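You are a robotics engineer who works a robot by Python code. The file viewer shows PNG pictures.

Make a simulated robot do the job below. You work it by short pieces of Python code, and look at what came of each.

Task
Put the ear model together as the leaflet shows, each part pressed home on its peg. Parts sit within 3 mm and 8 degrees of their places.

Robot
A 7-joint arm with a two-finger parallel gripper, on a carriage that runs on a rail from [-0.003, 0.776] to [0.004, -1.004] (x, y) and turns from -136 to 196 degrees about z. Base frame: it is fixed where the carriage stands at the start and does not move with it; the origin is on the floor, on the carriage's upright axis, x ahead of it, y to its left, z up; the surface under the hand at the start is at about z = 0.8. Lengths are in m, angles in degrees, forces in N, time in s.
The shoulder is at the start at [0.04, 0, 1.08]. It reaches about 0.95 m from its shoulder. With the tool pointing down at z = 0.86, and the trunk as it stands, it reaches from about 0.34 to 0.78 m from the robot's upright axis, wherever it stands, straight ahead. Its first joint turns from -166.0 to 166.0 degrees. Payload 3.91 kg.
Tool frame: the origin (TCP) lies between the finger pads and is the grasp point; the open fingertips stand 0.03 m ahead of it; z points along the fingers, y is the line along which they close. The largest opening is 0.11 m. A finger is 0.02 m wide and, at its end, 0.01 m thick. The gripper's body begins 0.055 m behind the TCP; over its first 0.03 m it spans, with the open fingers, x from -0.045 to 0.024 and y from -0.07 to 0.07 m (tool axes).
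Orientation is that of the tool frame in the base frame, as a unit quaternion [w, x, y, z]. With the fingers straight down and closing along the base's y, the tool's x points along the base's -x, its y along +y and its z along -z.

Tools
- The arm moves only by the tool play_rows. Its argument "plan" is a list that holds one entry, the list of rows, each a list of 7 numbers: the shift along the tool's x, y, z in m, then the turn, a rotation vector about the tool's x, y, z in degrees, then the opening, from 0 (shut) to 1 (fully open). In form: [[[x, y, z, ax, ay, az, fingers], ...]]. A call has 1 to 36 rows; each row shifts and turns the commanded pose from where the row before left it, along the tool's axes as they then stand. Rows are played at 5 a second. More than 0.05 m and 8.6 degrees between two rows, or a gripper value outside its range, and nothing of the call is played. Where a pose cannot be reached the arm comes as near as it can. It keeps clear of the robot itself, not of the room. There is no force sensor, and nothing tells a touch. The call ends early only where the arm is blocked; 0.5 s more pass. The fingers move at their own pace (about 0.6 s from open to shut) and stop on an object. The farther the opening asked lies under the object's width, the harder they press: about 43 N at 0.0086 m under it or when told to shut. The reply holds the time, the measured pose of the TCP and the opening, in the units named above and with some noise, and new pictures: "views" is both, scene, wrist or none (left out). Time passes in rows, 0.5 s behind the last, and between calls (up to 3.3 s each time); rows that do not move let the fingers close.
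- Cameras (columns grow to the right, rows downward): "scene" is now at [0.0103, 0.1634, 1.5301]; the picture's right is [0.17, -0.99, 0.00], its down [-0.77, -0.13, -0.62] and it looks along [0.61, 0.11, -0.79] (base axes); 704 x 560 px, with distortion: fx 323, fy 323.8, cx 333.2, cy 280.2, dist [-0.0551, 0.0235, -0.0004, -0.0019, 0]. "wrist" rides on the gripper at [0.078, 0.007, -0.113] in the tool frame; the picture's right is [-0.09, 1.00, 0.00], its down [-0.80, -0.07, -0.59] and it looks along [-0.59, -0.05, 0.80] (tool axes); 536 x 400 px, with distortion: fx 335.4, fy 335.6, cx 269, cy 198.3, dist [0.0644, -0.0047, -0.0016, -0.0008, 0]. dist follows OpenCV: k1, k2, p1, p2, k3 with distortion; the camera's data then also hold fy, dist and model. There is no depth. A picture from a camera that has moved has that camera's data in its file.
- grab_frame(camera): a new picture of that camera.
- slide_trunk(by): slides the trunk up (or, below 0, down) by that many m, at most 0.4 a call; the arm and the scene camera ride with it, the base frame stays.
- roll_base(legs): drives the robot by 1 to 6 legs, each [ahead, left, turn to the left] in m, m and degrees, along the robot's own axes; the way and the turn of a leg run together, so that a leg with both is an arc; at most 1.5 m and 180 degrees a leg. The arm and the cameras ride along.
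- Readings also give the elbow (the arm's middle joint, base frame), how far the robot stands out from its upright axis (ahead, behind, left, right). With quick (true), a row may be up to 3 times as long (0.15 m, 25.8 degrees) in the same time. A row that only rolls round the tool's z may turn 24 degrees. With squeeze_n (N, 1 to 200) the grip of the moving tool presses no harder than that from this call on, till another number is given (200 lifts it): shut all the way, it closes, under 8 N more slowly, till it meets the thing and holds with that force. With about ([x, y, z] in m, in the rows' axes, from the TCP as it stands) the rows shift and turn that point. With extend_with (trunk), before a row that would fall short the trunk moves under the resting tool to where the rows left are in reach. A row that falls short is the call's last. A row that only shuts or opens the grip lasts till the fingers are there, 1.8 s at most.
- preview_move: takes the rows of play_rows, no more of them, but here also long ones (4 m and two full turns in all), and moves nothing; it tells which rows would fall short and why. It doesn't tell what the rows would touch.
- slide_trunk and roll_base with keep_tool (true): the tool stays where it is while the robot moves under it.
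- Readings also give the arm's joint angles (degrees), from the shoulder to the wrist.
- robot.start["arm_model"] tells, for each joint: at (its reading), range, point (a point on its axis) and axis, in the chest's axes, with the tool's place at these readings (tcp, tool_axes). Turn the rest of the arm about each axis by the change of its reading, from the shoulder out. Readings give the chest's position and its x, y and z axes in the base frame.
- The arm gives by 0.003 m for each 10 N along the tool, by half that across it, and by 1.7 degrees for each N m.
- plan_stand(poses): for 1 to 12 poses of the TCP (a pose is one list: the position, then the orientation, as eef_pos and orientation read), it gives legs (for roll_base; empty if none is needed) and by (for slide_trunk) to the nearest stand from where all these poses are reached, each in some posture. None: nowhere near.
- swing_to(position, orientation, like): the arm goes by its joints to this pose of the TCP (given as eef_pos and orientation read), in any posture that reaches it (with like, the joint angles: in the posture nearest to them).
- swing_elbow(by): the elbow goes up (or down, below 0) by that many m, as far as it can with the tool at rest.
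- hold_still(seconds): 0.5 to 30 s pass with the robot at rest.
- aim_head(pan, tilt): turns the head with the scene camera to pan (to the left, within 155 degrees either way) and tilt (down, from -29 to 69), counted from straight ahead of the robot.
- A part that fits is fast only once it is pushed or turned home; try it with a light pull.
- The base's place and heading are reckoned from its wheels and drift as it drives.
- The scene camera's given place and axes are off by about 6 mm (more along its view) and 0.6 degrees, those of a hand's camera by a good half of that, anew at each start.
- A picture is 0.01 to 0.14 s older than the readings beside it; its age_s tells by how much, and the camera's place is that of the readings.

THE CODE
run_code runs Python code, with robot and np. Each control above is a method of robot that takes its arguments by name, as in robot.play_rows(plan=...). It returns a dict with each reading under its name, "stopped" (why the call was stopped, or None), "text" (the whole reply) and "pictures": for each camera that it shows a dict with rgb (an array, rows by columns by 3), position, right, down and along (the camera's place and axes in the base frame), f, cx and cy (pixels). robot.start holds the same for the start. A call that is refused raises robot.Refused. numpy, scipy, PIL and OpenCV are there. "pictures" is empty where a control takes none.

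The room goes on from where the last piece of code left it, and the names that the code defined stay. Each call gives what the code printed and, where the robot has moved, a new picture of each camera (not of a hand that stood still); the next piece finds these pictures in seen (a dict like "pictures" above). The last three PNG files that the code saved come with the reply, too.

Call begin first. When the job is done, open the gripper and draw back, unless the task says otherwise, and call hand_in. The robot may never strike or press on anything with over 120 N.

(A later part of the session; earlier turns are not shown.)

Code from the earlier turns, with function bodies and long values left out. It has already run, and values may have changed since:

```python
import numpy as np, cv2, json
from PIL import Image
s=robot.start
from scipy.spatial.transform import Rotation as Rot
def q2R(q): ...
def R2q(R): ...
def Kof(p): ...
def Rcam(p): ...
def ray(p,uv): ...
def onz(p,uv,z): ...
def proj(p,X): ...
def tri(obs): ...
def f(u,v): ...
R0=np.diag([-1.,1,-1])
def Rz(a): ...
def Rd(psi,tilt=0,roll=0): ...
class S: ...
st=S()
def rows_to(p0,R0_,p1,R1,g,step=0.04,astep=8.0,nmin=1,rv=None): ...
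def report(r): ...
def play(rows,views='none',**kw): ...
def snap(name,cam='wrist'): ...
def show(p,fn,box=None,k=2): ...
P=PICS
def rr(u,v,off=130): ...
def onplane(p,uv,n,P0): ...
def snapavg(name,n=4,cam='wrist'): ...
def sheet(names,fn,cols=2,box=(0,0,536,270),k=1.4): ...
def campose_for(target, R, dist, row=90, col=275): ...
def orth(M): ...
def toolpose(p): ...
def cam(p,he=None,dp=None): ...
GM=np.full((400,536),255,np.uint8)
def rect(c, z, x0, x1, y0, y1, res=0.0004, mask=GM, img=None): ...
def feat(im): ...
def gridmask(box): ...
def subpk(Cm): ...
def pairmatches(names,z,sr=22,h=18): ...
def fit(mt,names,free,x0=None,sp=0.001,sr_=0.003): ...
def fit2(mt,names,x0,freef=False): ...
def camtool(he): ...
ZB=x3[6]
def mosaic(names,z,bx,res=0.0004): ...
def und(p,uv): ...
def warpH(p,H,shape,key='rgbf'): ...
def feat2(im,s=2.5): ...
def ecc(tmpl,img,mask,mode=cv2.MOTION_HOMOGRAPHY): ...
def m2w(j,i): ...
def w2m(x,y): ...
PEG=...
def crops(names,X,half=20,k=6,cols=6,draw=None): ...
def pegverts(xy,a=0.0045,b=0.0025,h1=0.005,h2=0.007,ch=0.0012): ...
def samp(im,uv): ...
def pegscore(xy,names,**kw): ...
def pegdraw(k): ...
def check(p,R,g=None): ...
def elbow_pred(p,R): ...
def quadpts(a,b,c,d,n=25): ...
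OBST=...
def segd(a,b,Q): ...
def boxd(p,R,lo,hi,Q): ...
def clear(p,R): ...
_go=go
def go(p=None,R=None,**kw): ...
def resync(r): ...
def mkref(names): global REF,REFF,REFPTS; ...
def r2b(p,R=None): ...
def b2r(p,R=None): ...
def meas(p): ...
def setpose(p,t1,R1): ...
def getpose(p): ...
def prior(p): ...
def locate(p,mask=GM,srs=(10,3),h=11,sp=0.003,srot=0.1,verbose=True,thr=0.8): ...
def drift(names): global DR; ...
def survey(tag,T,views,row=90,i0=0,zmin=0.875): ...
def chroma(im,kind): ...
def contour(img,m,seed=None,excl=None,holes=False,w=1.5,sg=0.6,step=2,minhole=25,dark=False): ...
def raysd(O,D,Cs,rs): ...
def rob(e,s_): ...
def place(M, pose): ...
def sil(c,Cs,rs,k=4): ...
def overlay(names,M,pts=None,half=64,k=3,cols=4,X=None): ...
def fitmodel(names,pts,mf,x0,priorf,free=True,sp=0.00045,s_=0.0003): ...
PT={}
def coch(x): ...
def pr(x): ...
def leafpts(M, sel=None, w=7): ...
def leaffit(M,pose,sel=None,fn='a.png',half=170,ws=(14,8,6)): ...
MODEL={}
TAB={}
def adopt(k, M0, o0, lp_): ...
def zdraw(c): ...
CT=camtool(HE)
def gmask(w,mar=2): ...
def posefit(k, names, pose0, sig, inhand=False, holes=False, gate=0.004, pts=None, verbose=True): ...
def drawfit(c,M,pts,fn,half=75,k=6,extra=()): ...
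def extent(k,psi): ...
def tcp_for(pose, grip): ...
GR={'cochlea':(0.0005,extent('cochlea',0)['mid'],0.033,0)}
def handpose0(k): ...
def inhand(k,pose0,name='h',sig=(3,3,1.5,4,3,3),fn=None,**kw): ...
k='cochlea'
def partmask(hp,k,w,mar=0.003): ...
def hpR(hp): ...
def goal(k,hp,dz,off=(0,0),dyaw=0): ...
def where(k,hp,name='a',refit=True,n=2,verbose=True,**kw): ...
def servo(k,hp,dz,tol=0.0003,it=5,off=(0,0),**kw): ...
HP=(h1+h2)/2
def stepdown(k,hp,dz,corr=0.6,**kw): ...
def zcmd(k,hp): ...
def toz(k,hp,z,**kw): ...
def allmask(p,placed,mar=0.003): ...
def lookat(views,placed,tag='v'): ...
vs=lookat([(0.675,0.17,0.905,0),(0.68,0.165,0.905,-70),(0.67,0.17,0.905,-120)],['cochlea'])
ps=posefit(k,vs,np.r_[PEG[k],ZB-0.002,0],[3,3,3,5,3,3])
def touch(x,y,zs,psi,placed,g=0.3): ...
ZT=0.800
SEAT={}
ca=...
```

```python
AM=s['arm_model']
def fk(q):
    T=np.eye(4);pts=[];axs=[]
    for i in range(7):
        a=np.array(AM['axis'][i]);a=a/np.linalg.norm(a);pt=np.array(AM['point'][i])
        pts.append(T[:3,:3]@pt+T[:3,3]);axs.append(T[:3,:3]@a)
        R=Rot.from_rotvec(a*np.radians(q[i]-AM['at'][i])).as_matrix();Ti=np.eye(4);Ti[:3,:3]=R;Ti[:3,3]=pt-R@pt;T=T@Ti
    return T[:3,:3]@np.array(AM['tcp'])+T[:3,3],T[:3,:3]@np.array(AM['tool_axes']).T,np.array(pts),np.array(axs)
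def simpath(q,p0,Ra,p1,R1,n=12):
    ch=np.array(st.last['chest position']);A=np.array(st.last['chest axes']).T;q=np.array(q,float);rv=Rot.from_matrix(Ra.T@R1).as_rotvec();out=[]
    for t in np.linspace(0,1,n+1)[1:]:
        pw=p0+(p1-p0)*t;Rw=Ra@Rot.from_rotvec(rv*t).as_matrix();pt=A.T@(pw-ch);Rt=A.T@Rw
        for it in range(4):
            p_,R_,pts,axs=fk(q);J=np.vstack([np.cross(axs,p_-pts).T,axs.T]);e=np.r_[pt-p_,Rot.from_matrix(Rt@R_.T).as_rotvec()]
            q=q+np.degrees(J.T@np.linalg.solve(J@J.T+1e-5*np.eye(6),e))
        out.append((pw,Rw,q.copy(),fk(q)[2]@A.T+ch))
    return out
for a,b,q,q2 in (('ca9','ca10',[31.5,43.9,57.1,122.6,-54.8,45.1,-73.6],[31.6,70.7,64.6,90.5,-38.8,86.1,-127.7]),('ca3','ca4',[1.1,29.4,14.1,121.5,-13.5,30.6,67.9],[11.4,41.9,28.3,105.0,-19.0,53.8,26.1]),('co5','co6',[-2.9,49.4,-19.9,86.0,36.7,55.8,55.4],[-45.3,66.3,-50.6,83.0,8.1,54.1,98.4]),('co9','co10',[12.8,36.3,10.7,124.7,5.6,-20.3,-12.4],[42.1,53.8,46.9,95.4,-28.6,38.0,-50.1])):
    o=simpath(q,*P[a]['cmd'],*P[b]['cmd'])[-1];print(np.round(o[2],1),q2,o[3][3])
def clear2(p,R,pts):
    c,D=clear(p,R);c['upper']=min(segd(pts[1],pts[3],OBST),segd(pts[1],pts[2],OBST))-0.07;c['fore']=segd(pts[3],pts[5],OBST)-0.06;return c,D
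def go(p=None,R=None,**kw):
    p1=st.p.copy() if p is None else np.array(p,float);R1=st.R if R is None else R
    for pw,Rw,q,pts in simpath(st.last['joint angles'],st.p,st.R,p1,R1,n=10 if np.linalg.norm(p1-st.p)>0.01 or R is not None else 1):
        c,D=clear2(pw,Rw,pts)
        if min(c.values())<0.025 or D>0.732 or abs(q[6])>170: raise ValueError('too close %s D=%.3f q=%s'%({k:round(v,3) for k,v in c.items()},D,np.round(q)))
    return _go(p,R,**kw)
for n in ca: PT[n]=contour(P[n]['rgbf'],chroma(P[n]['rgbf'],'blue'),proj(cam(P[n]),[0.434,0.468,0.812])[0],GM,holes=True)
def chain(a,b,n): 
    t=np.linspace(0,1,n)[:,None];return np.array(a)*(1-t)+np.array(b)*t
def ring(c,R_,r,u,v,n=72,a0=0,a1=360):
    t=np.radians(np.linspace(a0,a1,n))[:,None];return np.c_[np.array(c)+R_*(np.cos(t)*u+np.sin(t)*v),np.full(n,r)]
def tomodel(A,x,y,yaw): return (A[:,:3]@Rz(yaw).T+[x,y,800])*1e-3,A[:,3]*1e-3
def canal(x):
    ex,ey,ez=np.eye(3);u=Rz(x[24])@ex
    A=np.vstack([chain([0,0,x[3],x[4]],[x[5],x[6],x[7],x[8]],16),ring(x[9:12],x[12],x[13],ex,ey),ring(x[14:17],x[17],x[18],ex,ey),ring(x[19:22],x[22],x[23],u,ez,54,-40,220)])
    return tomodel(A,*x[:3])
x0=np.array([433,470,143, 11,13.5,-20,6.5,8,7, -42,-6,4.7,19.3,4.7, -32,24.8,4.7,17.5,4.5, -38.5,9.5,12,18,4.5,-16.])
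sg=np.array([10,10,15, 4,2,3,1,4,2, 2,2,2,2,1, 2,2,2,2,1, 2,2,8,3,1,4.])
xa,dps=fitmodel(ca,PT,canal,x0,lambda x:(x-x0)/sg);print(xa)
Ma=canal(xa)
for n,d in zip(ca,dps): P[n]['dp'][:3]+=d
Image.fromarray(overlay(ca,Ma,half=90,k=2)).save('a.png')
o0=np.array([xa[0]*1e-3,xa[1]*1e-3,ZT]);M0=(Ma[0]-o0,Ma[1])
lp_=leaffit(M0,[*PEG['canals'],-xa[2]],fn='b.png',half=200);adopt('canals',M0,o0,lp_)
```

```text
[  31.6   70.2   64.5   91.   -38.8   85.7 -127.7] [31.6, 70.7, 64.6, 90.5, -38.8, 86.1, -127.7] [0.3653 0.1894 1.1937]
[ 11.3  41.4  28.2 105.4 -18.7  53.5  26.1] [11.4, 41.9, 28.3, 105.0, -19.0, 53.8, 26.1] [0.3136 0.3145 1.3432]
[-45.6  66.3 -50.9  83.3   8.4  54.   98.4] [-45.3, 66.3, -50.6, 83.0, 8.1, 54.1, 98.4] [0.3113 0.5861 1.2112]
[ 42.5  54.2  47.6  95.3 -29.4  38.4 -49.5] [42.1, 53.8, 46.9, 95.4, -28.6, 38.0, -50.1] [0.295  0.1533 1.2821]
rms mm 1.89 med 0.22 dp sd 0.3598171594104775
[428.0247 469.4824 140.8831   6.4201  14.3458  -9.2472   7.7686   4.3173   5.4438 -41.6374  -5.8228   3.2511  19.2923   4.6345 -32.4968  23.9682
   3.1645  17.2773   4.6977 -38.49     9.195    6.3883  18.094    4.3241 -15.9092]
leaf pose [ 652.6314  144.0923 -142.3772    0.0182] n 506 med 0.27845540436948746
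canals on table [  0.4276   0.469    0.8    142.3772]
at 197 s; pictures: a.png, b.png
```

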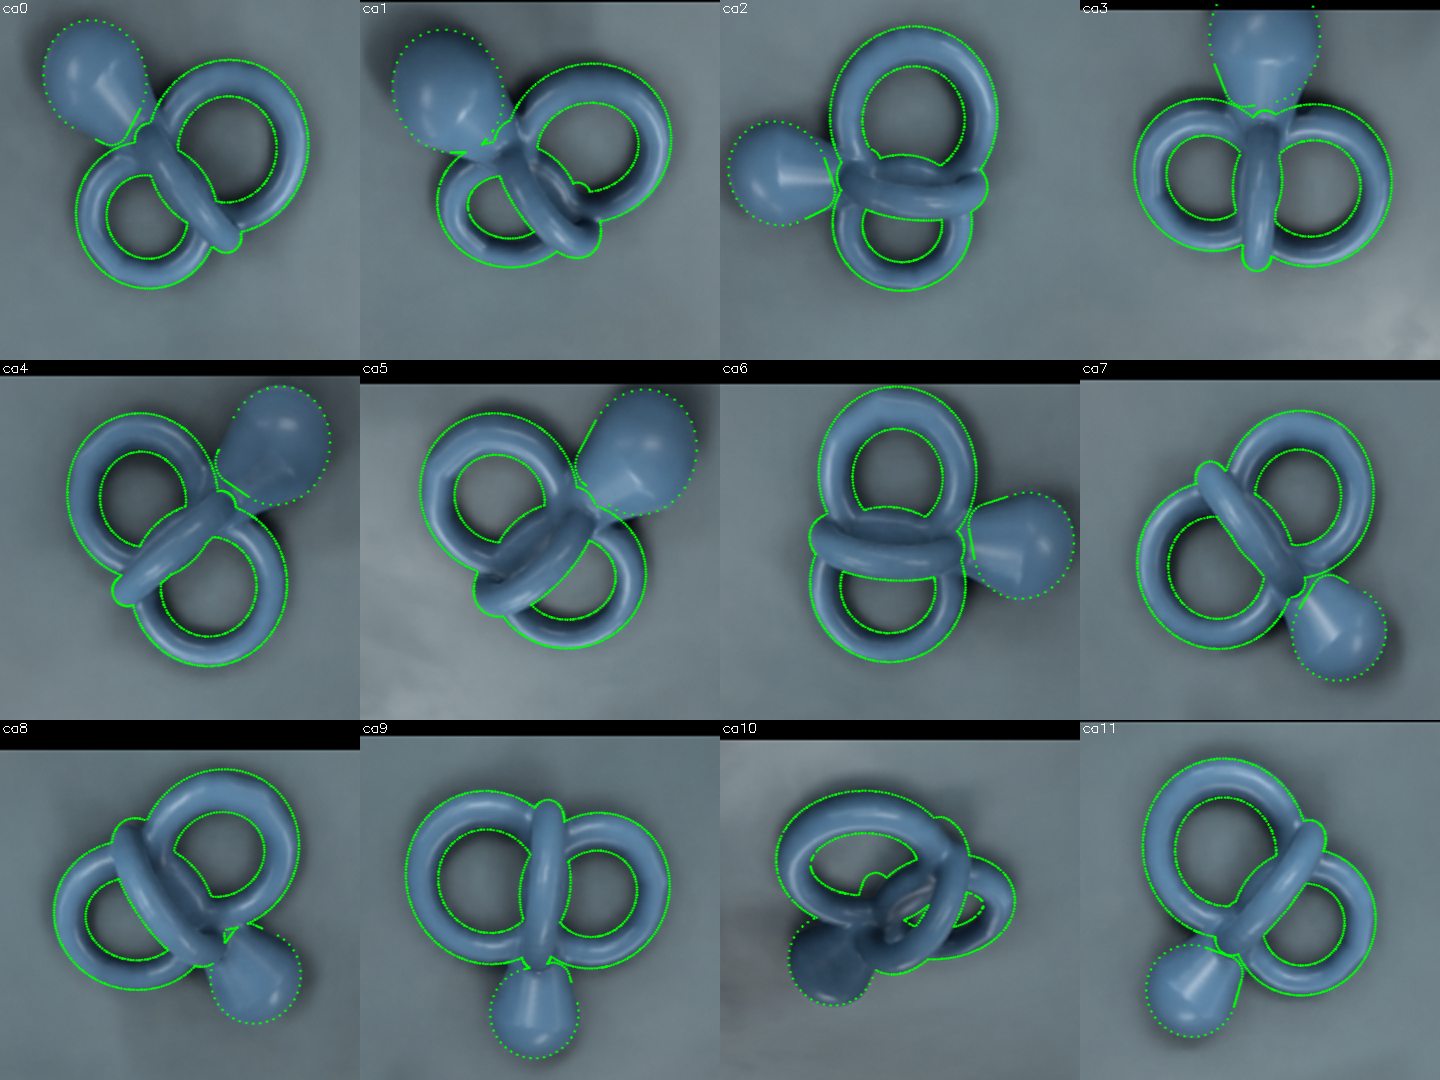

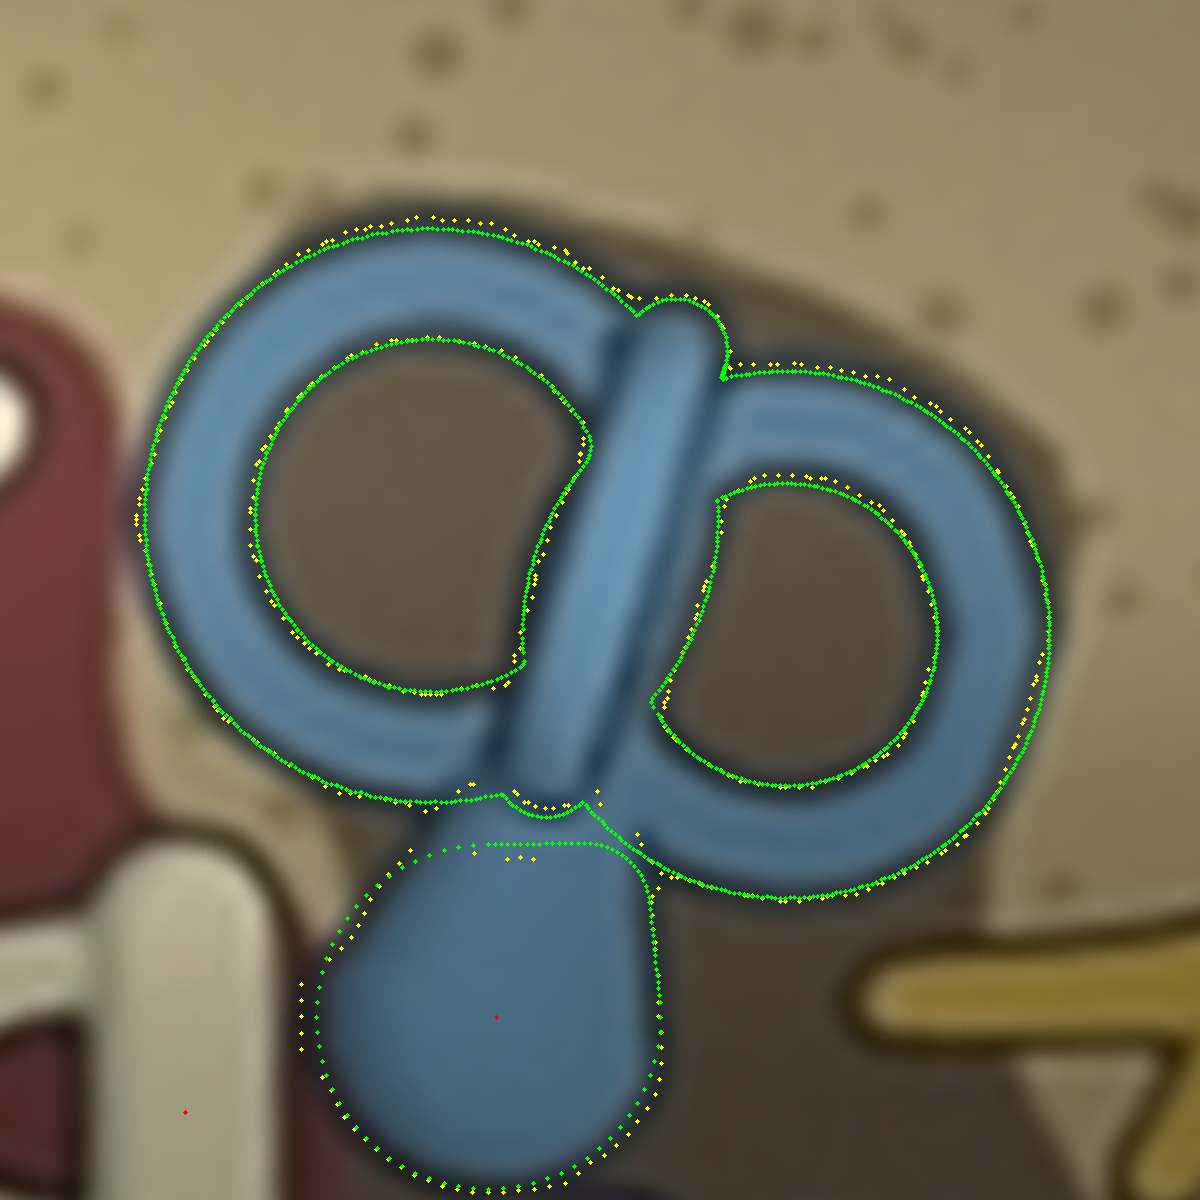

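```python
def canal(x):
    ex,ey,ez=np.eye(3);u=Rz(x[24])@ex
    A=np.vstack([chain([0,0,x[3],x[4]],[x[5],x[6],x[7],x[8]],20),ring(x[9:12],x[12],x[13],ex,ey),ring(x[14:17],x[17],x[18],ex,ey),ring(x[19:22],x[22],x[23],u,ez,48,-10,190),
       ring([x[25],x[26],x[27]],x[28],x[29],ex,ey,20)])
    return tomodel(A,*x[:3])
x0=np.r_[xa,0,0,5,4,10];x0[3:9]=[7,13,-20,6.5,5,7]
sg=np.array([10,10,15, 4,2,1,1,2,1.5, 2,2,2,2,1, 2,2,2,2,1, 2,2,8,3,1,4., 1,1,2,2,2])
xa2,dps=fitmodel(ca,PT,canal,x0,lambda x:(x-x0)/sg);print(xa2)
Ma=canal(xa2)
for n,d in zip(ca,dps): P[n]['dp'][:3]+=d
Image.fromarray(overlay(ca,Ma,PT,half=90,k=2)).save('a.png')
o0=np.array([xa2[0]*1e-3,xa2[1]*1e-3,ZT]);M0=(Ma[0]-o0,Ma[1])
lp_=leaffit(M0,[*PEG['canals'],-xa2[2]],fn='b.png',half=200);adopt('canals',M0,o0,lp_)
```

```text
rms mm 1.16 med 0.23 dp sd 0.10266849038552453
[424.9316 467.8074 142.429   13.7602   5.1167 -18.8294   8.2689   2.7585   5.3821 -43.2091  -7.9117   3.3813  19.2812   4.6335 -33.2793  21.5964
   3.2888  17.2637   4.6942 -39.5315   6.955    6.2302  18.2367   4.3471 -17.5063  -1.6164  -3.0976   7.6677   8.8331   5.7949]
leaf pose [ 654.1081  147.2823 -142.4417    0.0285] n 493 med 0.2740165790716438
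canals on table [  0.4277   0.4689   0.8    142.4417]
at 197 s; pictures: a.png, b.png
```

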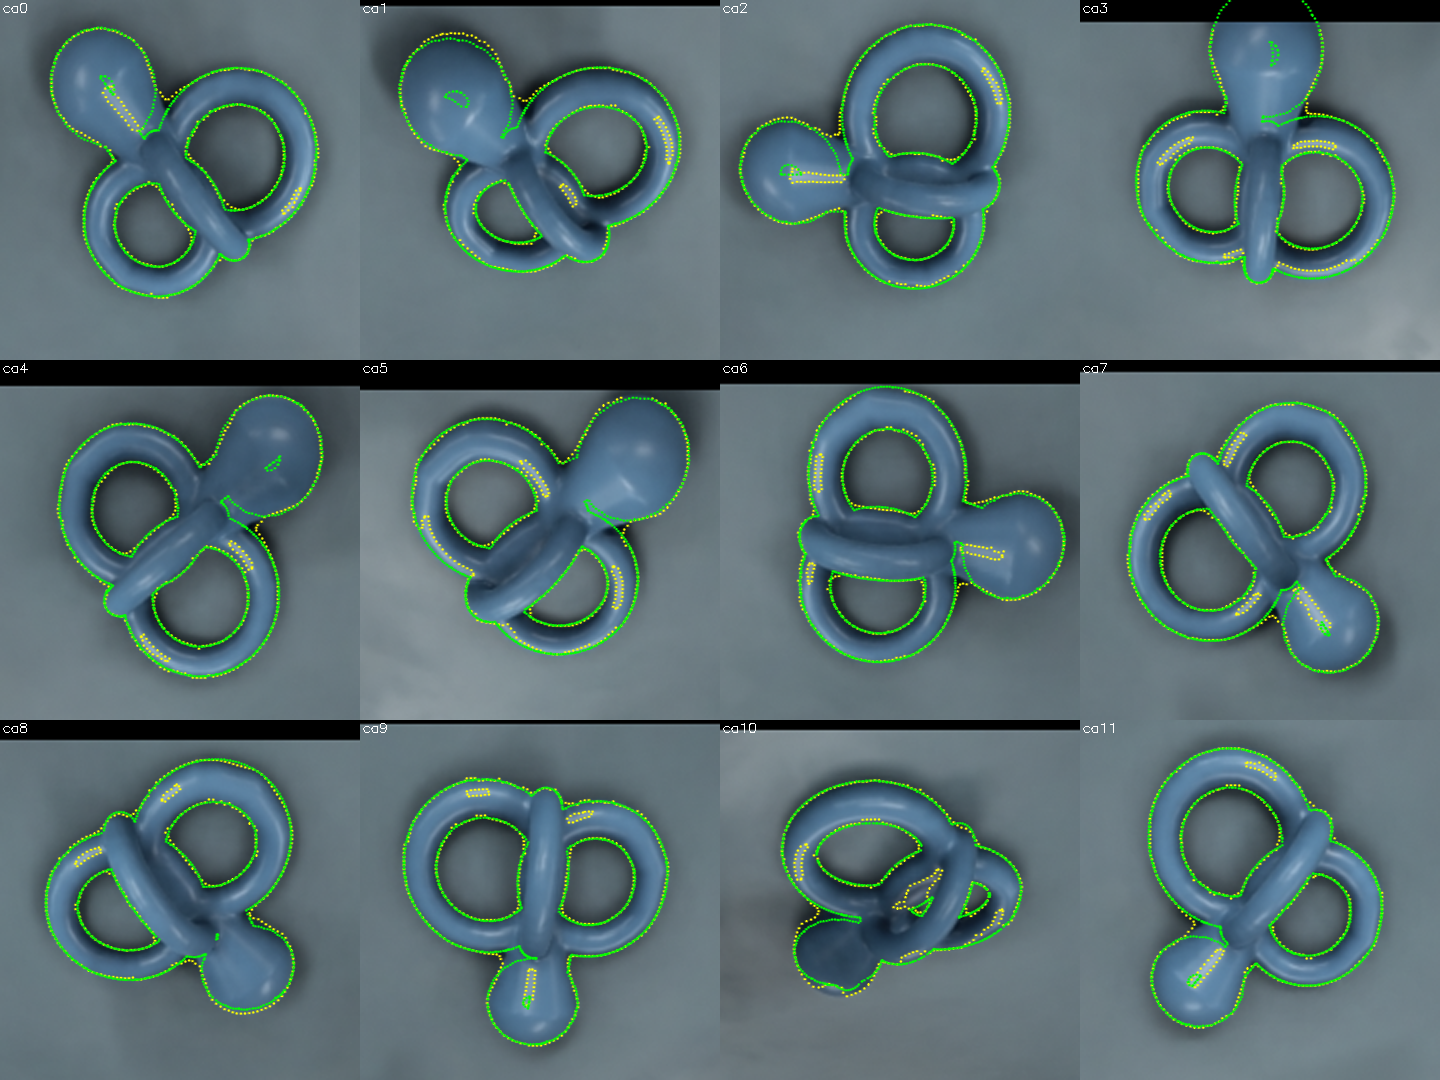

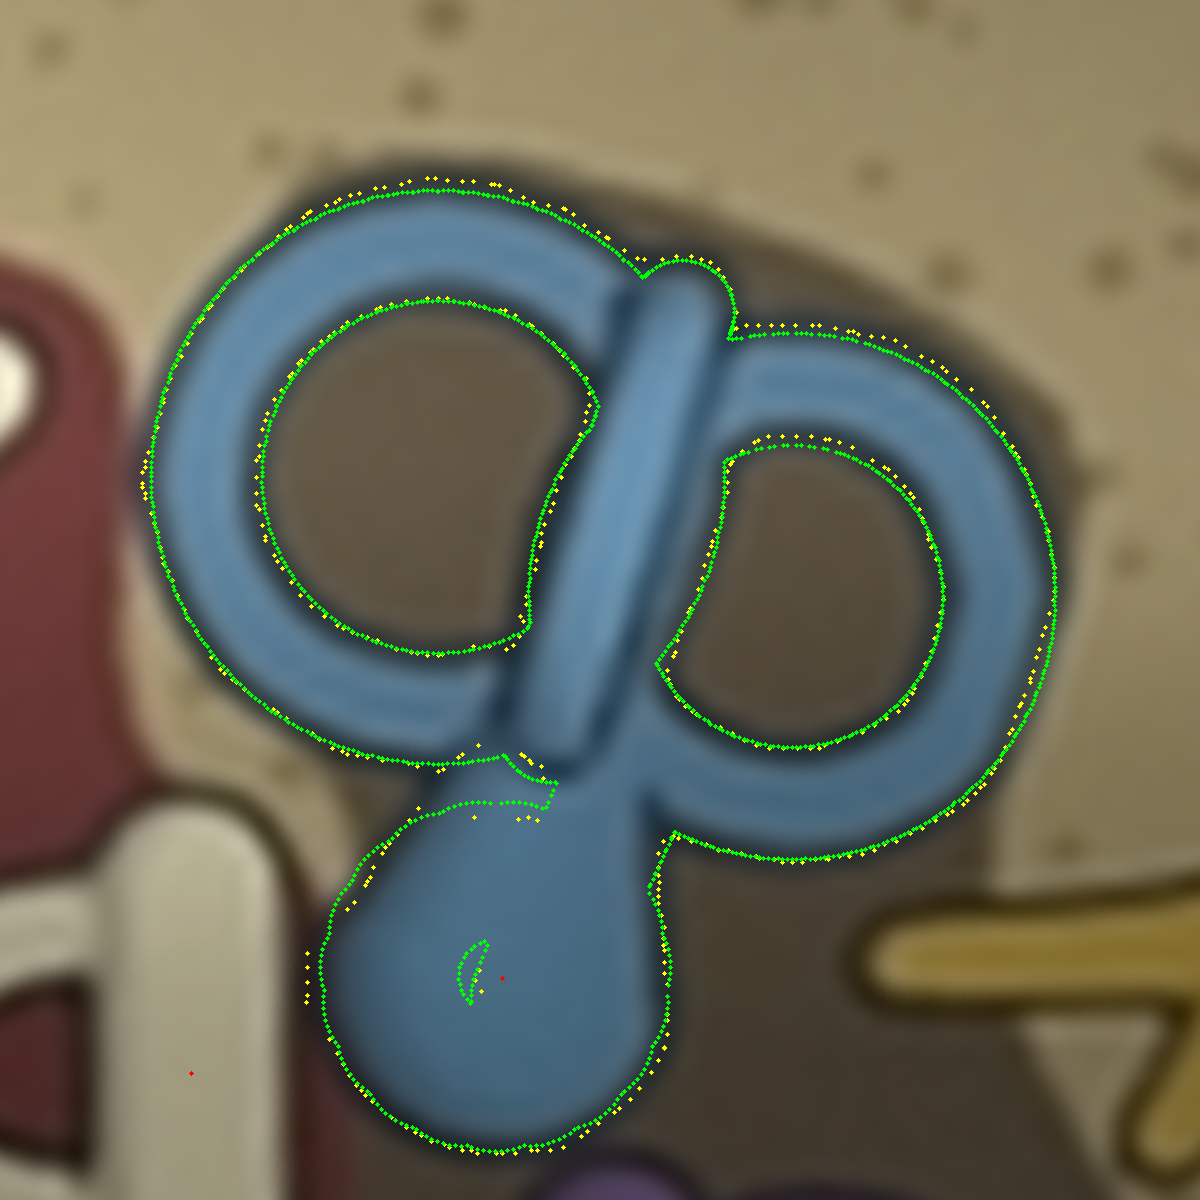

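```python
_chroma=chroma
def chroma(im,kind):
    m=_chroma(im,kind)
    if kind=='blue':
        m=cv2.morphologyEx(m.astype(np.uint8),cv2.MORPH_CLOSE,cv2.getStructuringElement(cv2.MORPH_ELLIPSE,(7,7)))>0
        n,lab,stt,_=cv2.connectedComponentsWithStats((~m).astype(np.uint8),connectivity=4);m=m|(stt[lab,4]<150)
    return m
for n in ca: PT[n]=contour(P[n]['rgbf'],chroma(P[n]['rgbf'],'blue'),proj(cam(P[n]),[0.434,0.468,0.812])[0],GM,holes=True)
def canal(x):
    ex,ey,ez=np.eye(3);u=Rz(x[24])@ex
    A=np.vstack([chain([0,0,x[3],x[4]],[x[5],x[6],x[7],x[8]],20),ring(x[9:12],x[12],x[13],ex,ey),ring(x[14:17],x[17],x[18],ex,ey),ring(x[19:22],x[22],x[23],u,ez,48,-10,190)])
    return tomodel(A,*x[:3])
x0=xa.copy();x0[:3]=[427.6,469,142.4];x0[3:9]=[7,13.8,-20,5.8,5,7]
sg=np.array([10,10,15, 4,2,0.3,1,2,1.5, 2,2,2,2,1, 2,2,2,2,1, 2,2,8,3,1,4.])
xa2,dps=fitmodel(ca,PT,canal,x0,lambda x:(x-x0)/sg);print(xa2)
Ma=canal(xa2)
for n,d in zip(ca,dps): P[n]['dp'][:3]+=d
Image.fromarray(overlay(ca,Ma,PT,half=90,k=2)).save('a.png')
o0=np.array([xa2[0]*1e-3,xa2[1]*1e-3,ZT]);M0=(Ma[0]-o0,Ma[1])
lp_=leaffit(M0,[*PEG['canals'],-xa2[2]],fn='b.png',half=200);adopt('canals',M0,o0,lp_);print(PEG['canals'])
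```

```text
rms mm 0.37 med 0.18 dp sd 0.06438825126864213
[428.0381 469.5006 140.5614   6.759   14.274  -19.994    5.491    3.7969   6.339  -41.6158  -6.0176   3.5582  19.2757   4.6446 -32.6639  23.7485
   3.4827  17.2532   4.7059 -38.4981   8.9459   6.531   18.1242   4.3526 -15.7242]
leaf pose [ 652.6798  144.1015 -142.4198    0.0431] n 470 med 0.2734103385810299
canals on table [  0.4277   0.469    0.8    142.4198]
[0.6526 0.1447]
at 197 s; pictures: a.png, b.png
```

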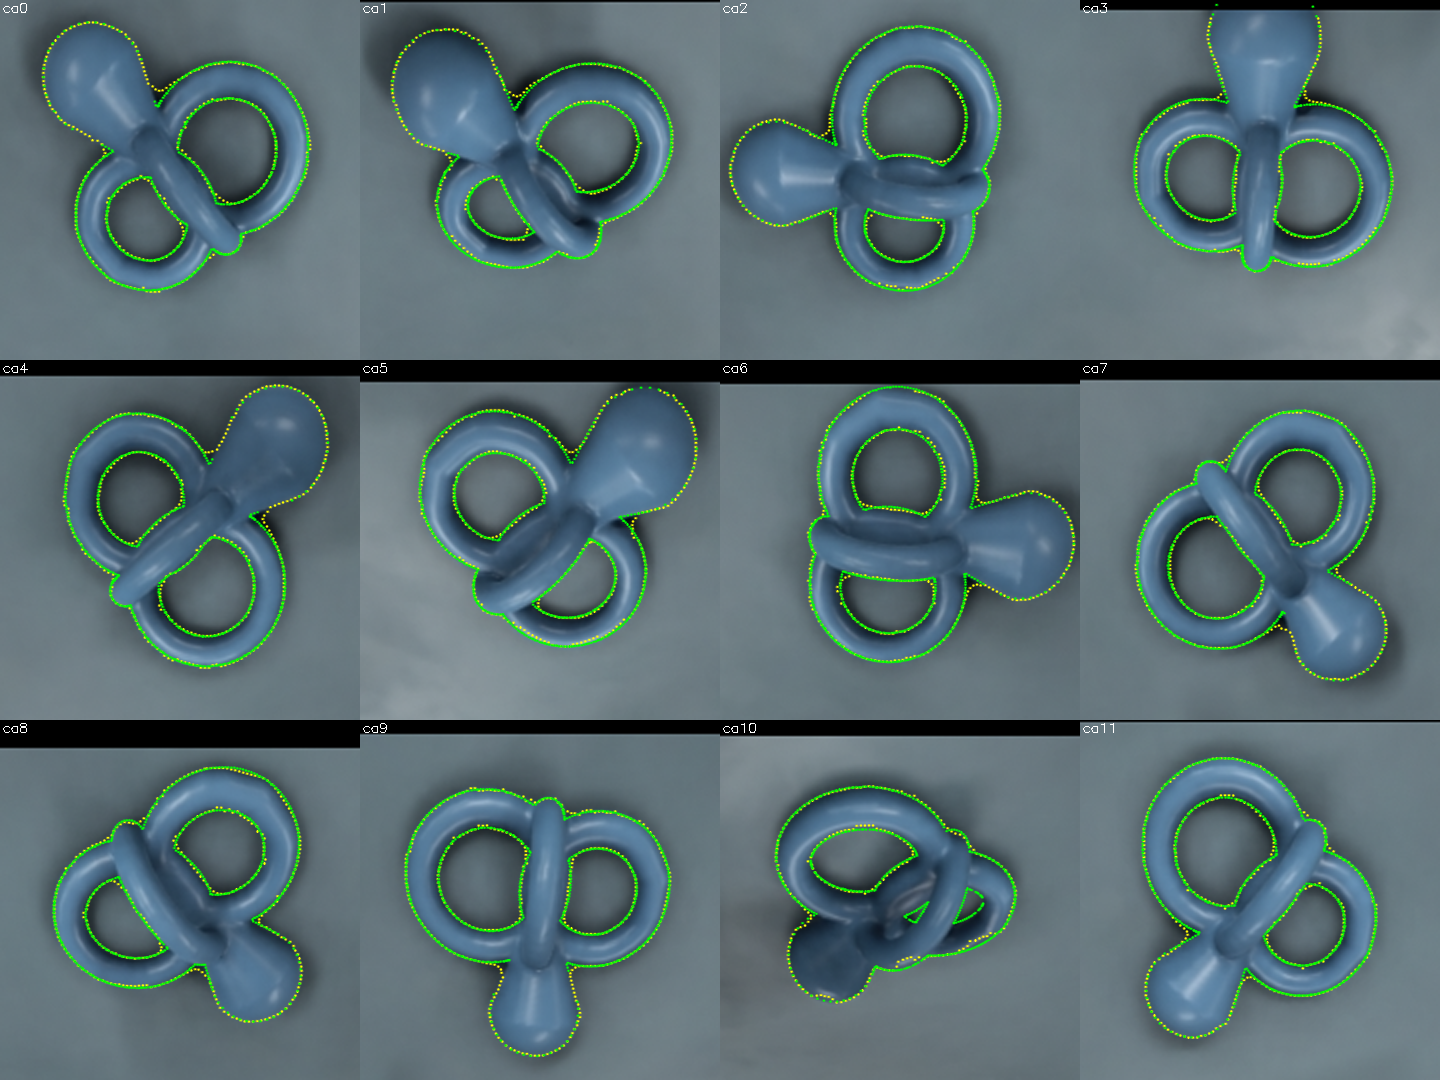

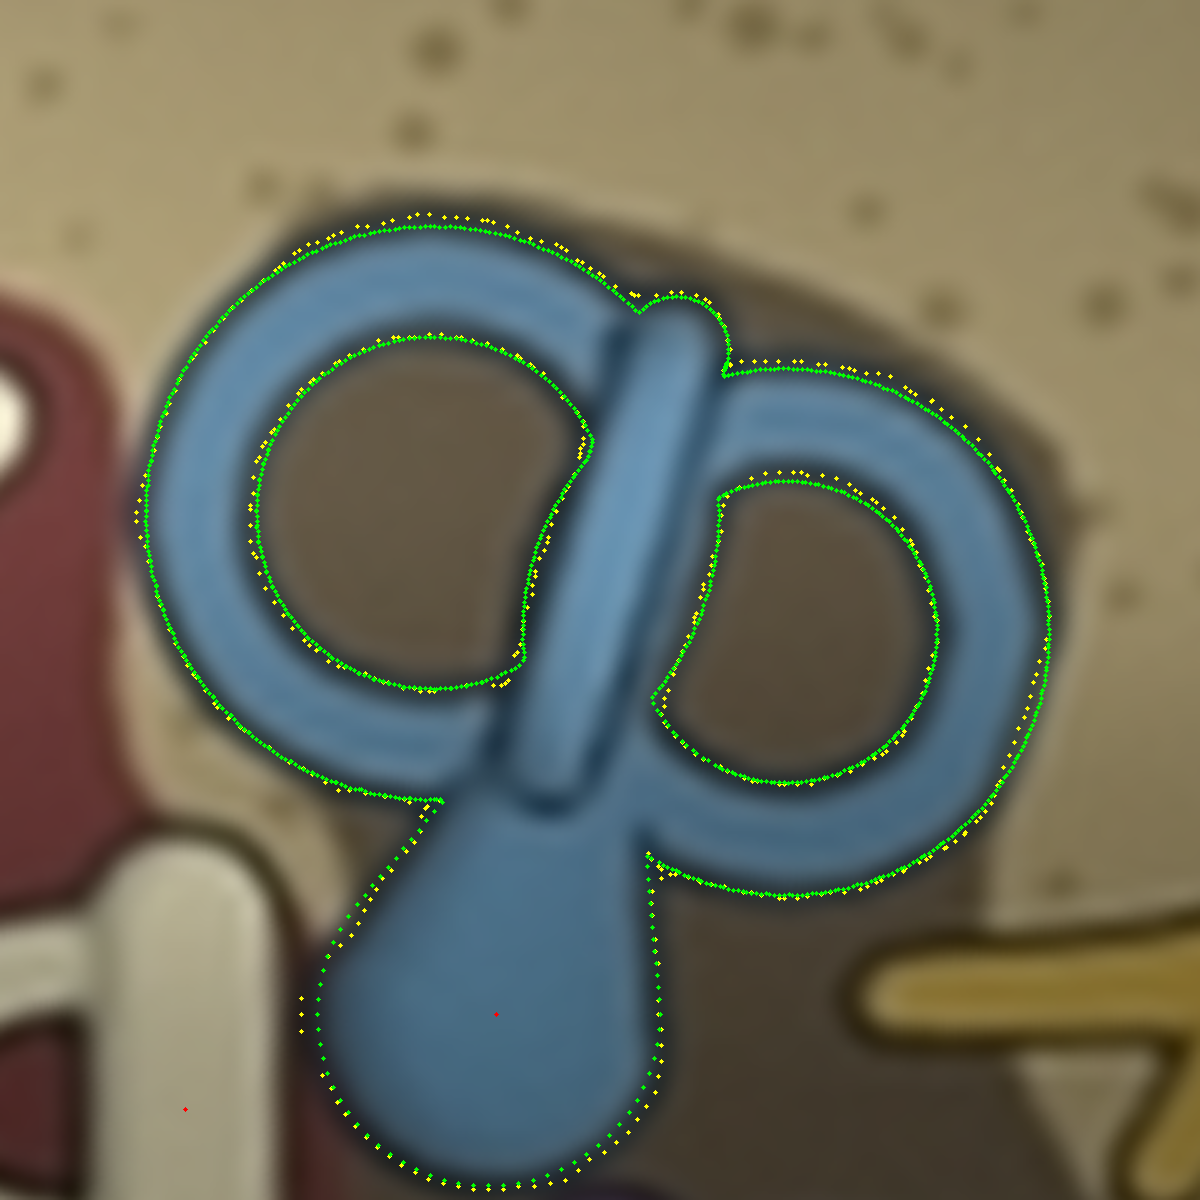

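```python
def relief():
    out=[]
    for a,b in (((912,406,3.5,3.6),(1020,402,4,4.5)),((1020,402,4,4.5),(1088,388,5,7.5)),((1030,420,4,4.5),(1002,465,3,3.3)),((442,587,4,5.8),(660,742,6,9)),((150,330,6,7.5),(222,320,6,6.5)),((20,335,6,7.5),(150,330,6,7.5)),((60,513,6,7.5),(208,540,6,6.5))):
        out.append(chain(np.r_[m2w(a[0],a[1]),ZB+a[2]*1e-3,a[3]*1e-3],np.r_[m2w(b[0],b[1]),ZB+b[2]*1e-3,b[3]*1e-3],15))
    A=np.vstack(out);return A[:,:3],A[:,3]
def fingerclear(p,R,w,items):
    out={}
    for name,(Cs,rs) in items.items():
        q=(Cs-p)@R;best=1
        for sy in (-1,1):
            for (z0,z1,th,xw) in ((0.0,0.03,0.0105,0.01),(-0.055,0.008,0.02,0.011)):
                lo=np.array([-xw,min(sy*w/2,sy*(w/2+th)),z0]);hi=np.array([xw,max(sy*w/2,sy*(w/2+th)),z1])
                best=min(best,(np.linalg.norm(np.maximum(0,np.maximum(lo-q,q-hi)),axis=1)-rs).min())
        out[name]=round(best*1e3,1)
    return out
def boarditems(placed):
    it={'relief':relief()}
    for kk in PEG:
        if kk in placed: it[kk]=place(MODEL[kk],np.r_[PEG[kk],ZB,0])
        else:
            V=pegverts(PEG[kk]);V=np.vstack([chain(V[i],V[j],8) for i,j in ((0,1),(1,2),(2,3),(3,0),(4,5),(5,6),(6,7),(7,4),(8,9),(9,10),(10,11),(11,8))]);it['peg '+kk]=(V,np.zeros(len(V)))
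    return it
k='canals';Cs,rs=MODEL[k];bc=Cs[0];print(bc,rs[0])
for a in (-12,-16,-20):
    for sh in (-0.002,-0.0035):
        g_=np.r_[bc[:2]+(Rz(a)@[sh,0,0])[:2],0.033,a];p,R=tcp_for(np.r_[PEG[k],ZB,0],g_)
        it=boarditems(['cochlea']);it['own rings']=(Cs[20:]+np.r_[PEG[k],ZB],rs[20:])
        print(a,sh,{n:v for n,v in fingerclear(p,R,0.033,it).items() if v<8})
a=-16;GR[k]=np.r_[bc[:2]+(Rz(a)@[-0.003,0,0])[:2],0.0328,a]
p,R=b2r(*tcp_for(TAB[k],GR[k]));print(p)
go(p+[0,0,0.045],R,g=0.042/0.11,hold=4)
prior(snapavg('g',3));ps=posefit(k,['g'],TAB[k],[3,3,0.5,3,0.1,0.1],holes=True)
drawfit(cam(P['g']),place(MODEL[k],ps),PT['g'],'a.png',half=95,k=5)
```

```text
[ 0.     -0.0006  0.0068] 0.01427403668508621
-12 -0.002 {'relief': np.float64(2.3), 'peg stapes': np.float64(0.1), 'cochlea': np.float64(4.4), 'own rings': np.float64(2.4)}
-12 -0.0035 {'relief': np.float64(2.3), 'peg stapes': np.float64(1.6), 'cochlea': np.float64(5.9), 'own rings': np.float64(0.9)}
-16 -0.002 {'relief': np.float64(1.7), 'peg stapes': np.float64(1.5), 'cochlea': np.float64(3.2), 'own rings': np.float64(3.0)}
-16 -0.0035 {'relief': np.float64(1.7), 'peg stapes': np.float64(3.0), 'cochlea': np.float64(4.7), 'own rings': np.float64(1.5)}
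-20 -0.002 {'relief': np.float64(0.9), 'peg stapes': np.float64(3.0), 'cochlea': np.float64(2.0), 'own rings': np.float64(1.8)}
-20 -0.0035 {'relief': np.float64(0.9), 'peg stapes': np.float64(4.5), 'cochlea': np.float64(3.2), 'own rings': np.float64(0.3)}
[0.4297 0.4677 0.833 ]
t 199.2 pos [0.4304 0.4658 0.8767] err mm [ 0.7 -1.9 -1.3] rot err [-0.05  0.15 -0.03] w 0.0416 j [29.3, 45.7, 56.1, 125.1, -60.0, 43.3, -58.4] stopped None
canals pose mm/deg [427.17 467.69 799.91 142.45   0.01  -0.01] change [-0.53 -1.3  -0.09  0.03  0.01 -0.01] n 694 med 0.14 sd [0.08 0.1  0.22 0.14 0.1  0.1 ]
at 199 s; pictures: scene, wrist, a.png
```

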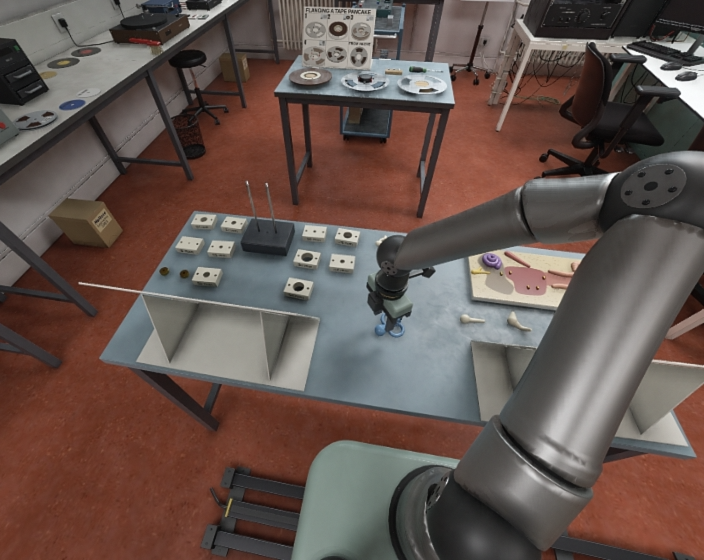

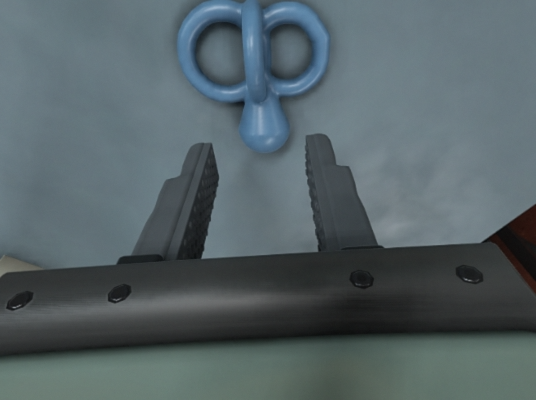

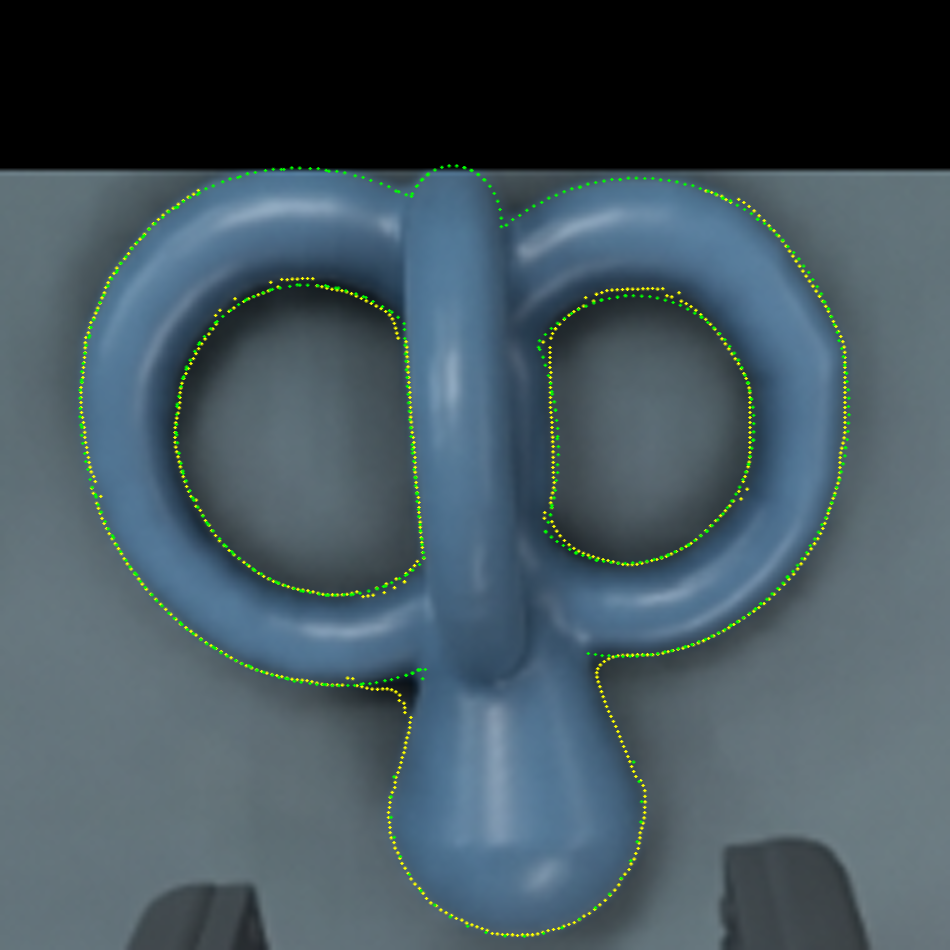

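```python
def approach(k,dzs,holes=False,tol=0.0006,**kw):
    want=handpose0(k)
    for dz in dzs:
        for it in range(4):
            snapavg('h',2);t,Rt=r2b(*meas(P['h']));Rh=Rt@R0
            g0=np.r_[Rh.T@(TAB[k][:3]-t),((TAB[k][3]-np.degrees(np.arctan2(Rh[1,0],Rh[0,0])))+180)%360-180,0,0]
            hp=posefit(k,['h'],g0,(2,2,0.5,2,0.3,0.3),inhand=True,holes=holes,verbose=False,**kw)
            d=hp[:3]-want[:3]+[0,0,dz];dy=(hp[3]-want[3]+180)%360-180
            print(' dz',dz,'err mm',np.round(d*1e3,2),'yaw %.2f'%dy,'tip z %.4f'%(t[2]-0.03))
            if np.linalg.norm(d[:2])<tol and abs(d[2])<0.0007 and abs(dy)<0.8: break
            if it<3: go(st.p+(st.R@R0@d)*(0.8 if np.linalg.norm(d)<0.004 else 1),Rz(dy if abs(dy)>0.5 else 0)@st.R,step=0.008,hold=2,quiet=True)
    return hp
h0=approach(k,[0.014,0.0],holes=True)
go(g=0.031/0.11,hold=2)
go(g=0.0,hold=4,squeeze_n=40)
h1,i1=inhand(k,h0,sig=(2,2,0.5,3,1,1),holes=True)
go(st.p+[0,0,0.012],step=0.004,hold=1)
go(st.p+[0,0,0.06],step=0.02,hold=3)
h2,i2=inhand(k,h1,sig=(1,1,0.5,3,3,3),holes=True)
Image.fromarray(np.hstack([i1,i2])).save('a.png')
```

```text
dz 0.014 err mm [  0.62   0.99 -29.68] yaw -0.06 tip z 0.8464
 dz 0.014 err mm [-0.42  0.54 -0.69] yaw -0.12 tip z 0.8167
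 dz 0.014 err mm [-0.93 -0.41  0.2 ] yaw -0.12 tip z 0.8166
 dz 0.014 err mm [0.53 0.06 0.13] yaw -0.11 tip z 0.8161
 dz 0.0 err mm [  0.53   0.06 -13.86] yaw -0.13 tip z 0.8161
 dz 0.0 err mm [-0.36 -0.26 -0.62] yaw -0.18 tip z 0.8030
t 203.8 pos [0.4294 0.4672 0.8333] err mm [ 0.7  0.1 -0.7] rot err [-0.05  0.15 -0.03] w 0.0305 j [25.4, 50.2, 50.3, 125.0, -67.5, 39.8, -52.8] stopped None
t 205.2 pos [0.4294 0.4672 0.8332] err mm [ 0.7  0.1 -0.8] rot err [-0.05  0.15 -0.03] w 0.0266 j [25.4, 50.2, 50.3, 125.0, -67.5, 39.8, -52.8] stopped None
canals pose mm/deg [  2.28   0.72 -33.44  16.65   0.    -0.28] change [-0.15  0.41 -0.02  0.82  0.09 -0.17] n 892 med 0.11 sd [0.08 0.11 0.19 0.15 0.21 0.4 ]
t 206.1 pos [0.428  0.4666 0.8444] err mm [-0.7 -0.5 -1.6] rot err [-0.05  0.15  0.07] w 0.0264 j [26.5, 48.8, 51.9, 125.4, -65.5, 40.6, -54.2] stopped None
t 207.4 pos [0.4305 0.4699 0.9058] err mm [ 1.8  2.8 -0.2] rot err [-0.05  0.15 -0.03] w 0.0264 j [32.5, 43.7, 60.8, 124.9, -56.4, 46.4, -60.9] stopped None
canals pose mm/deg [  2.13   0.66 -33.38  16.55  -0.17  -0.23] change [-0.15 -0.06  0.06 -0.1  -0.17  0.05] n 922 med 0.17 sd [0.09 0.11 0.23 0.15 0.21 0.52]
at 207 s; pictures: scene, wrist, a.png
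```

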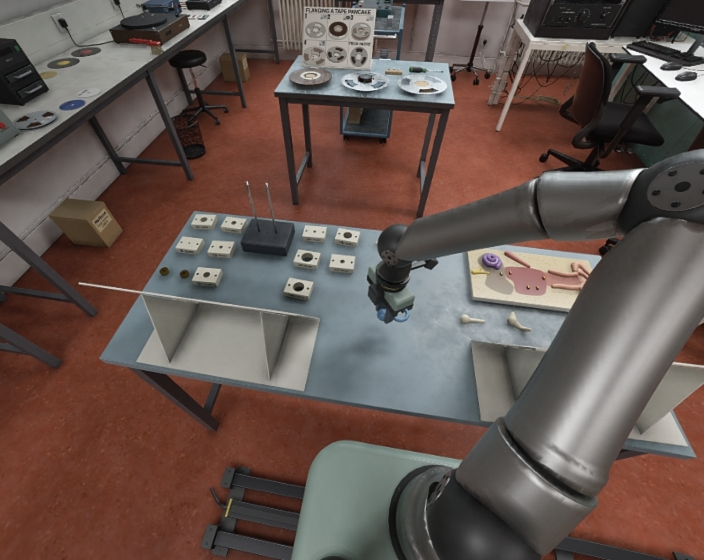

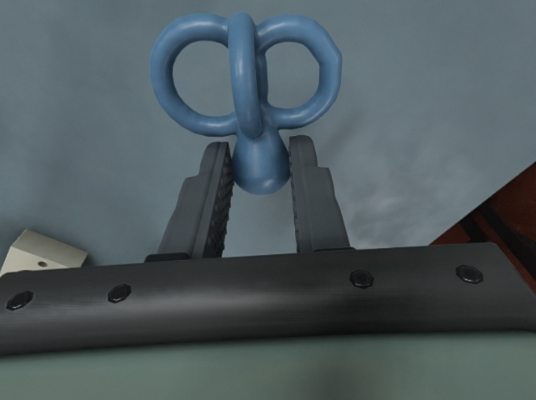

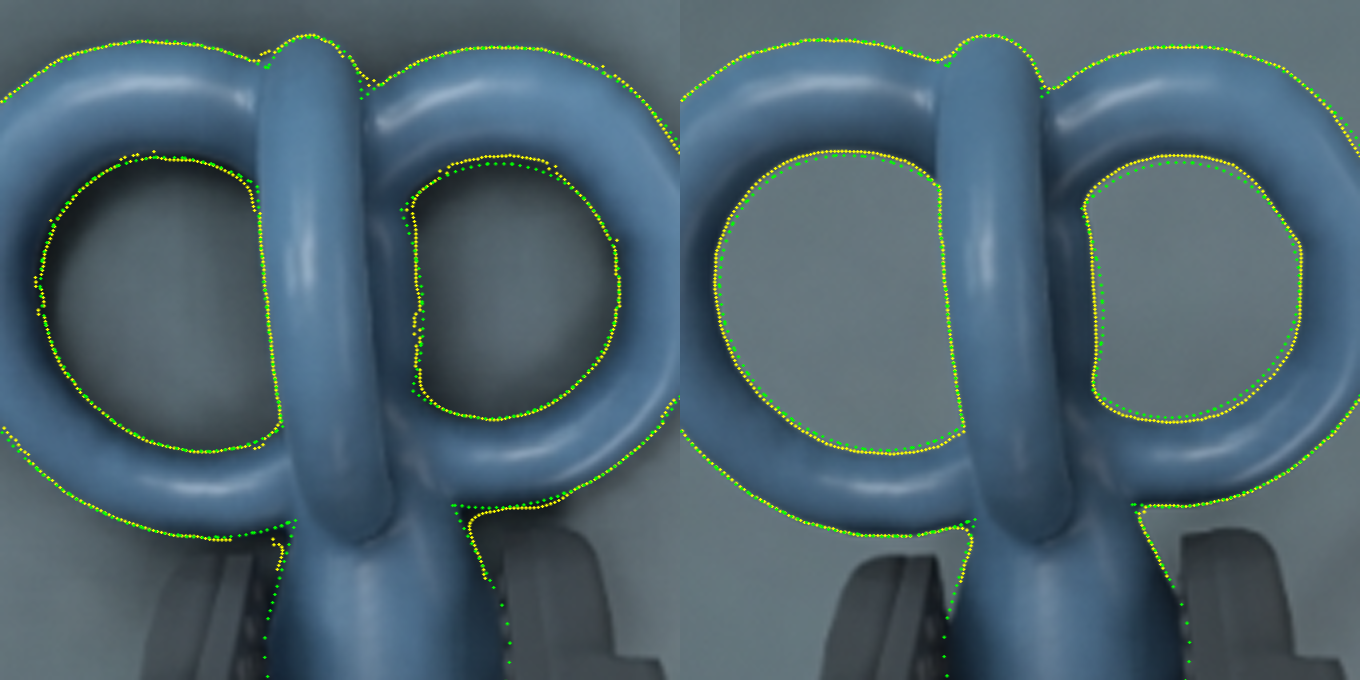

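```python
HP=(h1+h2)/2;HP[4:]*=0.5;print(HP)
def partmask(hp,k,w,mar=0.003):
    m=gmask(w,4);Cs,rs=place(MODEL[k],hp);Cs=Cs@R0.T
    for (u,v),r_,L in zip(proj(CT,Cs),rs,(Cs-CT['position'])@CT['along']): cv2.circle(m,(int(u),int(v)),int((r_+mar)/L*345),0,-1)
    return m
PLACED=['cochlea']
def where(k,hp,name='a',refit=True,n=2,verbose=True,**kw):
    p=snapavg(name,n)
    if refit: hp=posefit(k,[name],hp,(1,1,0.5,1.5,1,1),inhand=True,verbose=verbose,**kw)
    o=locate(p,mask=partmask(hp,k,p['w'])&allmask(p,PLACED),verbose=verbose)
    if o is None: o=getpose(prior(p))
    t,Rt=o;X=t+Rt@R0@np.array(hp[:3]);Rp=Rt@R0@hpR(hp)
    e=X-np.r_[PEG[k],ZB];a=np.degrees(Rot.from_matrix(Rp).as_rotvec())
    print('  PART off mm',np.round(e*1e3,2),'tilt/yaw',np.round(a,2),'| tool-cmd mm',np.round((t-r2b(st.p))*1e3,2))
    return e,a,hp
pg,Rg=b2r(*goal(k,HP,0.011))
go([0.53,0.40,0.92],Rd(60))
r=go([0.58,0.30,0.92],Rg);print(r['elbow'])
r=go([pg[0],pg[1],0.905],Rg,step=0.03);print(r['elbow'])
r=go(pg+[0,0,0.012],Rg,step=0.012,hold=3);print(r['elbow'])
e,a,hq=where(k,HP,holes=True)
servo(k,HP,0.023,tol=0.0006,it=3)
go(st.p-[0,0,0.012],step=0.006,hold=3)
print(servo(k,HP,0.011,tol=0.0005,it=4))
```

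```text
[ 0.0022  0.0007 -0.0334 16.5957 -0.0417 -0.1274]
t 209.8 pos [0.5294 0.3999 0.9199] err mm [-0.6 -0.1 -0.1] rot err [-0.16  0.04 -0.16] w 0.0264 j [29.1, 42.2, 46.3, 108.2, -41.2, 47.9, -21.0] stopped None
t 212.2 pos [0.5805 0.2996 0.9192] err mm [ 0.5 -0.4 -0.8] rot err [0.09 0.21 0.03] w 0.0264 j [26.1, 42.1, 28.9, 97.1, -25.8, 47.9, 30.5] stopped None
[0.2967, 0.2454, 1.3403]
t 213.8 pos [0.6515 0.1461 0.9059] err mm [1.1 0.8 0.9] rot err [0.09 0.21 0.14] w 0.0264 j [33.4, 56.2, 27.4, 70.5, -26.3, 59.6, 12.9] stopped None
[0.3276, 0.1801, 1.2643]
t 215.0 pos [0.6508 0.1454 0.8766] err mm [ 0.4  0.1 -0. ] rot err [0.09 0.21 0.14] w 0.0264 j [33.0, 58.3, 26.3, 71.0, -26.8, 56.9, 13.2] stopped None
[0.3326, 0.1782, 1.2522]
canals pose mm/deg [  3.05   0.42 -34.61  16.6   -0.72  -2.15] change [ 0.84 -0.27 -1.2   0.01 -0.68 -2.02] n 945 med 0.47 sd [0.08 0.14 0.26 0.2  0.25 0.51]
loc n 32 inl 32 med px 0.09 vs prior mm [-0.33  0.02  0.58] deg [0.03 0.06 0.04] sd [0.08 0.09 0.05]
  PART off mm [ 0.25 -0.05 22.28] tilt/yaw [-1.17 -1.55  0.24] | tool-cmd mm [-0.36  0.39  0.49]
loc n 32 inl 32 med px 0.08 vs prior mm [-0.33  0.03  0.58] deg [0.03 0.07 0.04] sd [0.08 0.09 0.05]
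  PART off mm [-0.47  0.44 23.48] tilt/yaw [0.06 0.2  0.23] | tool-cmd mm [-0.36  0.39  0.49]
  PART off mm [-0.23 -0.63 22.47] tilt/yaw [0.09 0.23 0.22] | tool-cmd mm [-0.5  -0.32 -0.12]
  PART off mm [-0.37  0.44 23.33] tilt/yaw [0.03 0.2  0.22] | tool-cmd mm [-0.85  0.25  0.29]
t 217.5 pos [0.651  0.1456 0.8635] err mm [ 0.   0.1 -1.2] rot err [0.09 0.21 0.14] w 0.0264 j [32.7, 59.3, 25.8, 71.1, -27.0, 55.7, 13.4] stopped None
loc n 23 inl 23 med px 0.06 vs prior mm [-0.61 -0.22  0.04] deg [ 0.01 -0.    0.04] sd [0.07 0.09 0.05]
  PART off mm [-0.76  1.15 10.56] tilt/yaw [0.01 0.18 0.21] | tool-cmd mm [-1.26  0.98 -0.48]
  PART off mm [ 0.64 -0.71 11.5 ] tilt/yaw [0.02 0.18 0.2 ] | tool-cmd mm [-0.5   0.09  0.09]
  PART off mm [ 0.44  0.27 11.34] tilt/yaw [0.03 0.19 0.22] | tool-cmd mm [-0.16  0.46  0.36]
  PART off mm [ 0.42  0.24 11.38] tilt/yaw [0.03 0.17 0.21] | tool-cmd mm [0.19 0.66 0.69]
True
at 220 s; pictures: scene, wrist
```

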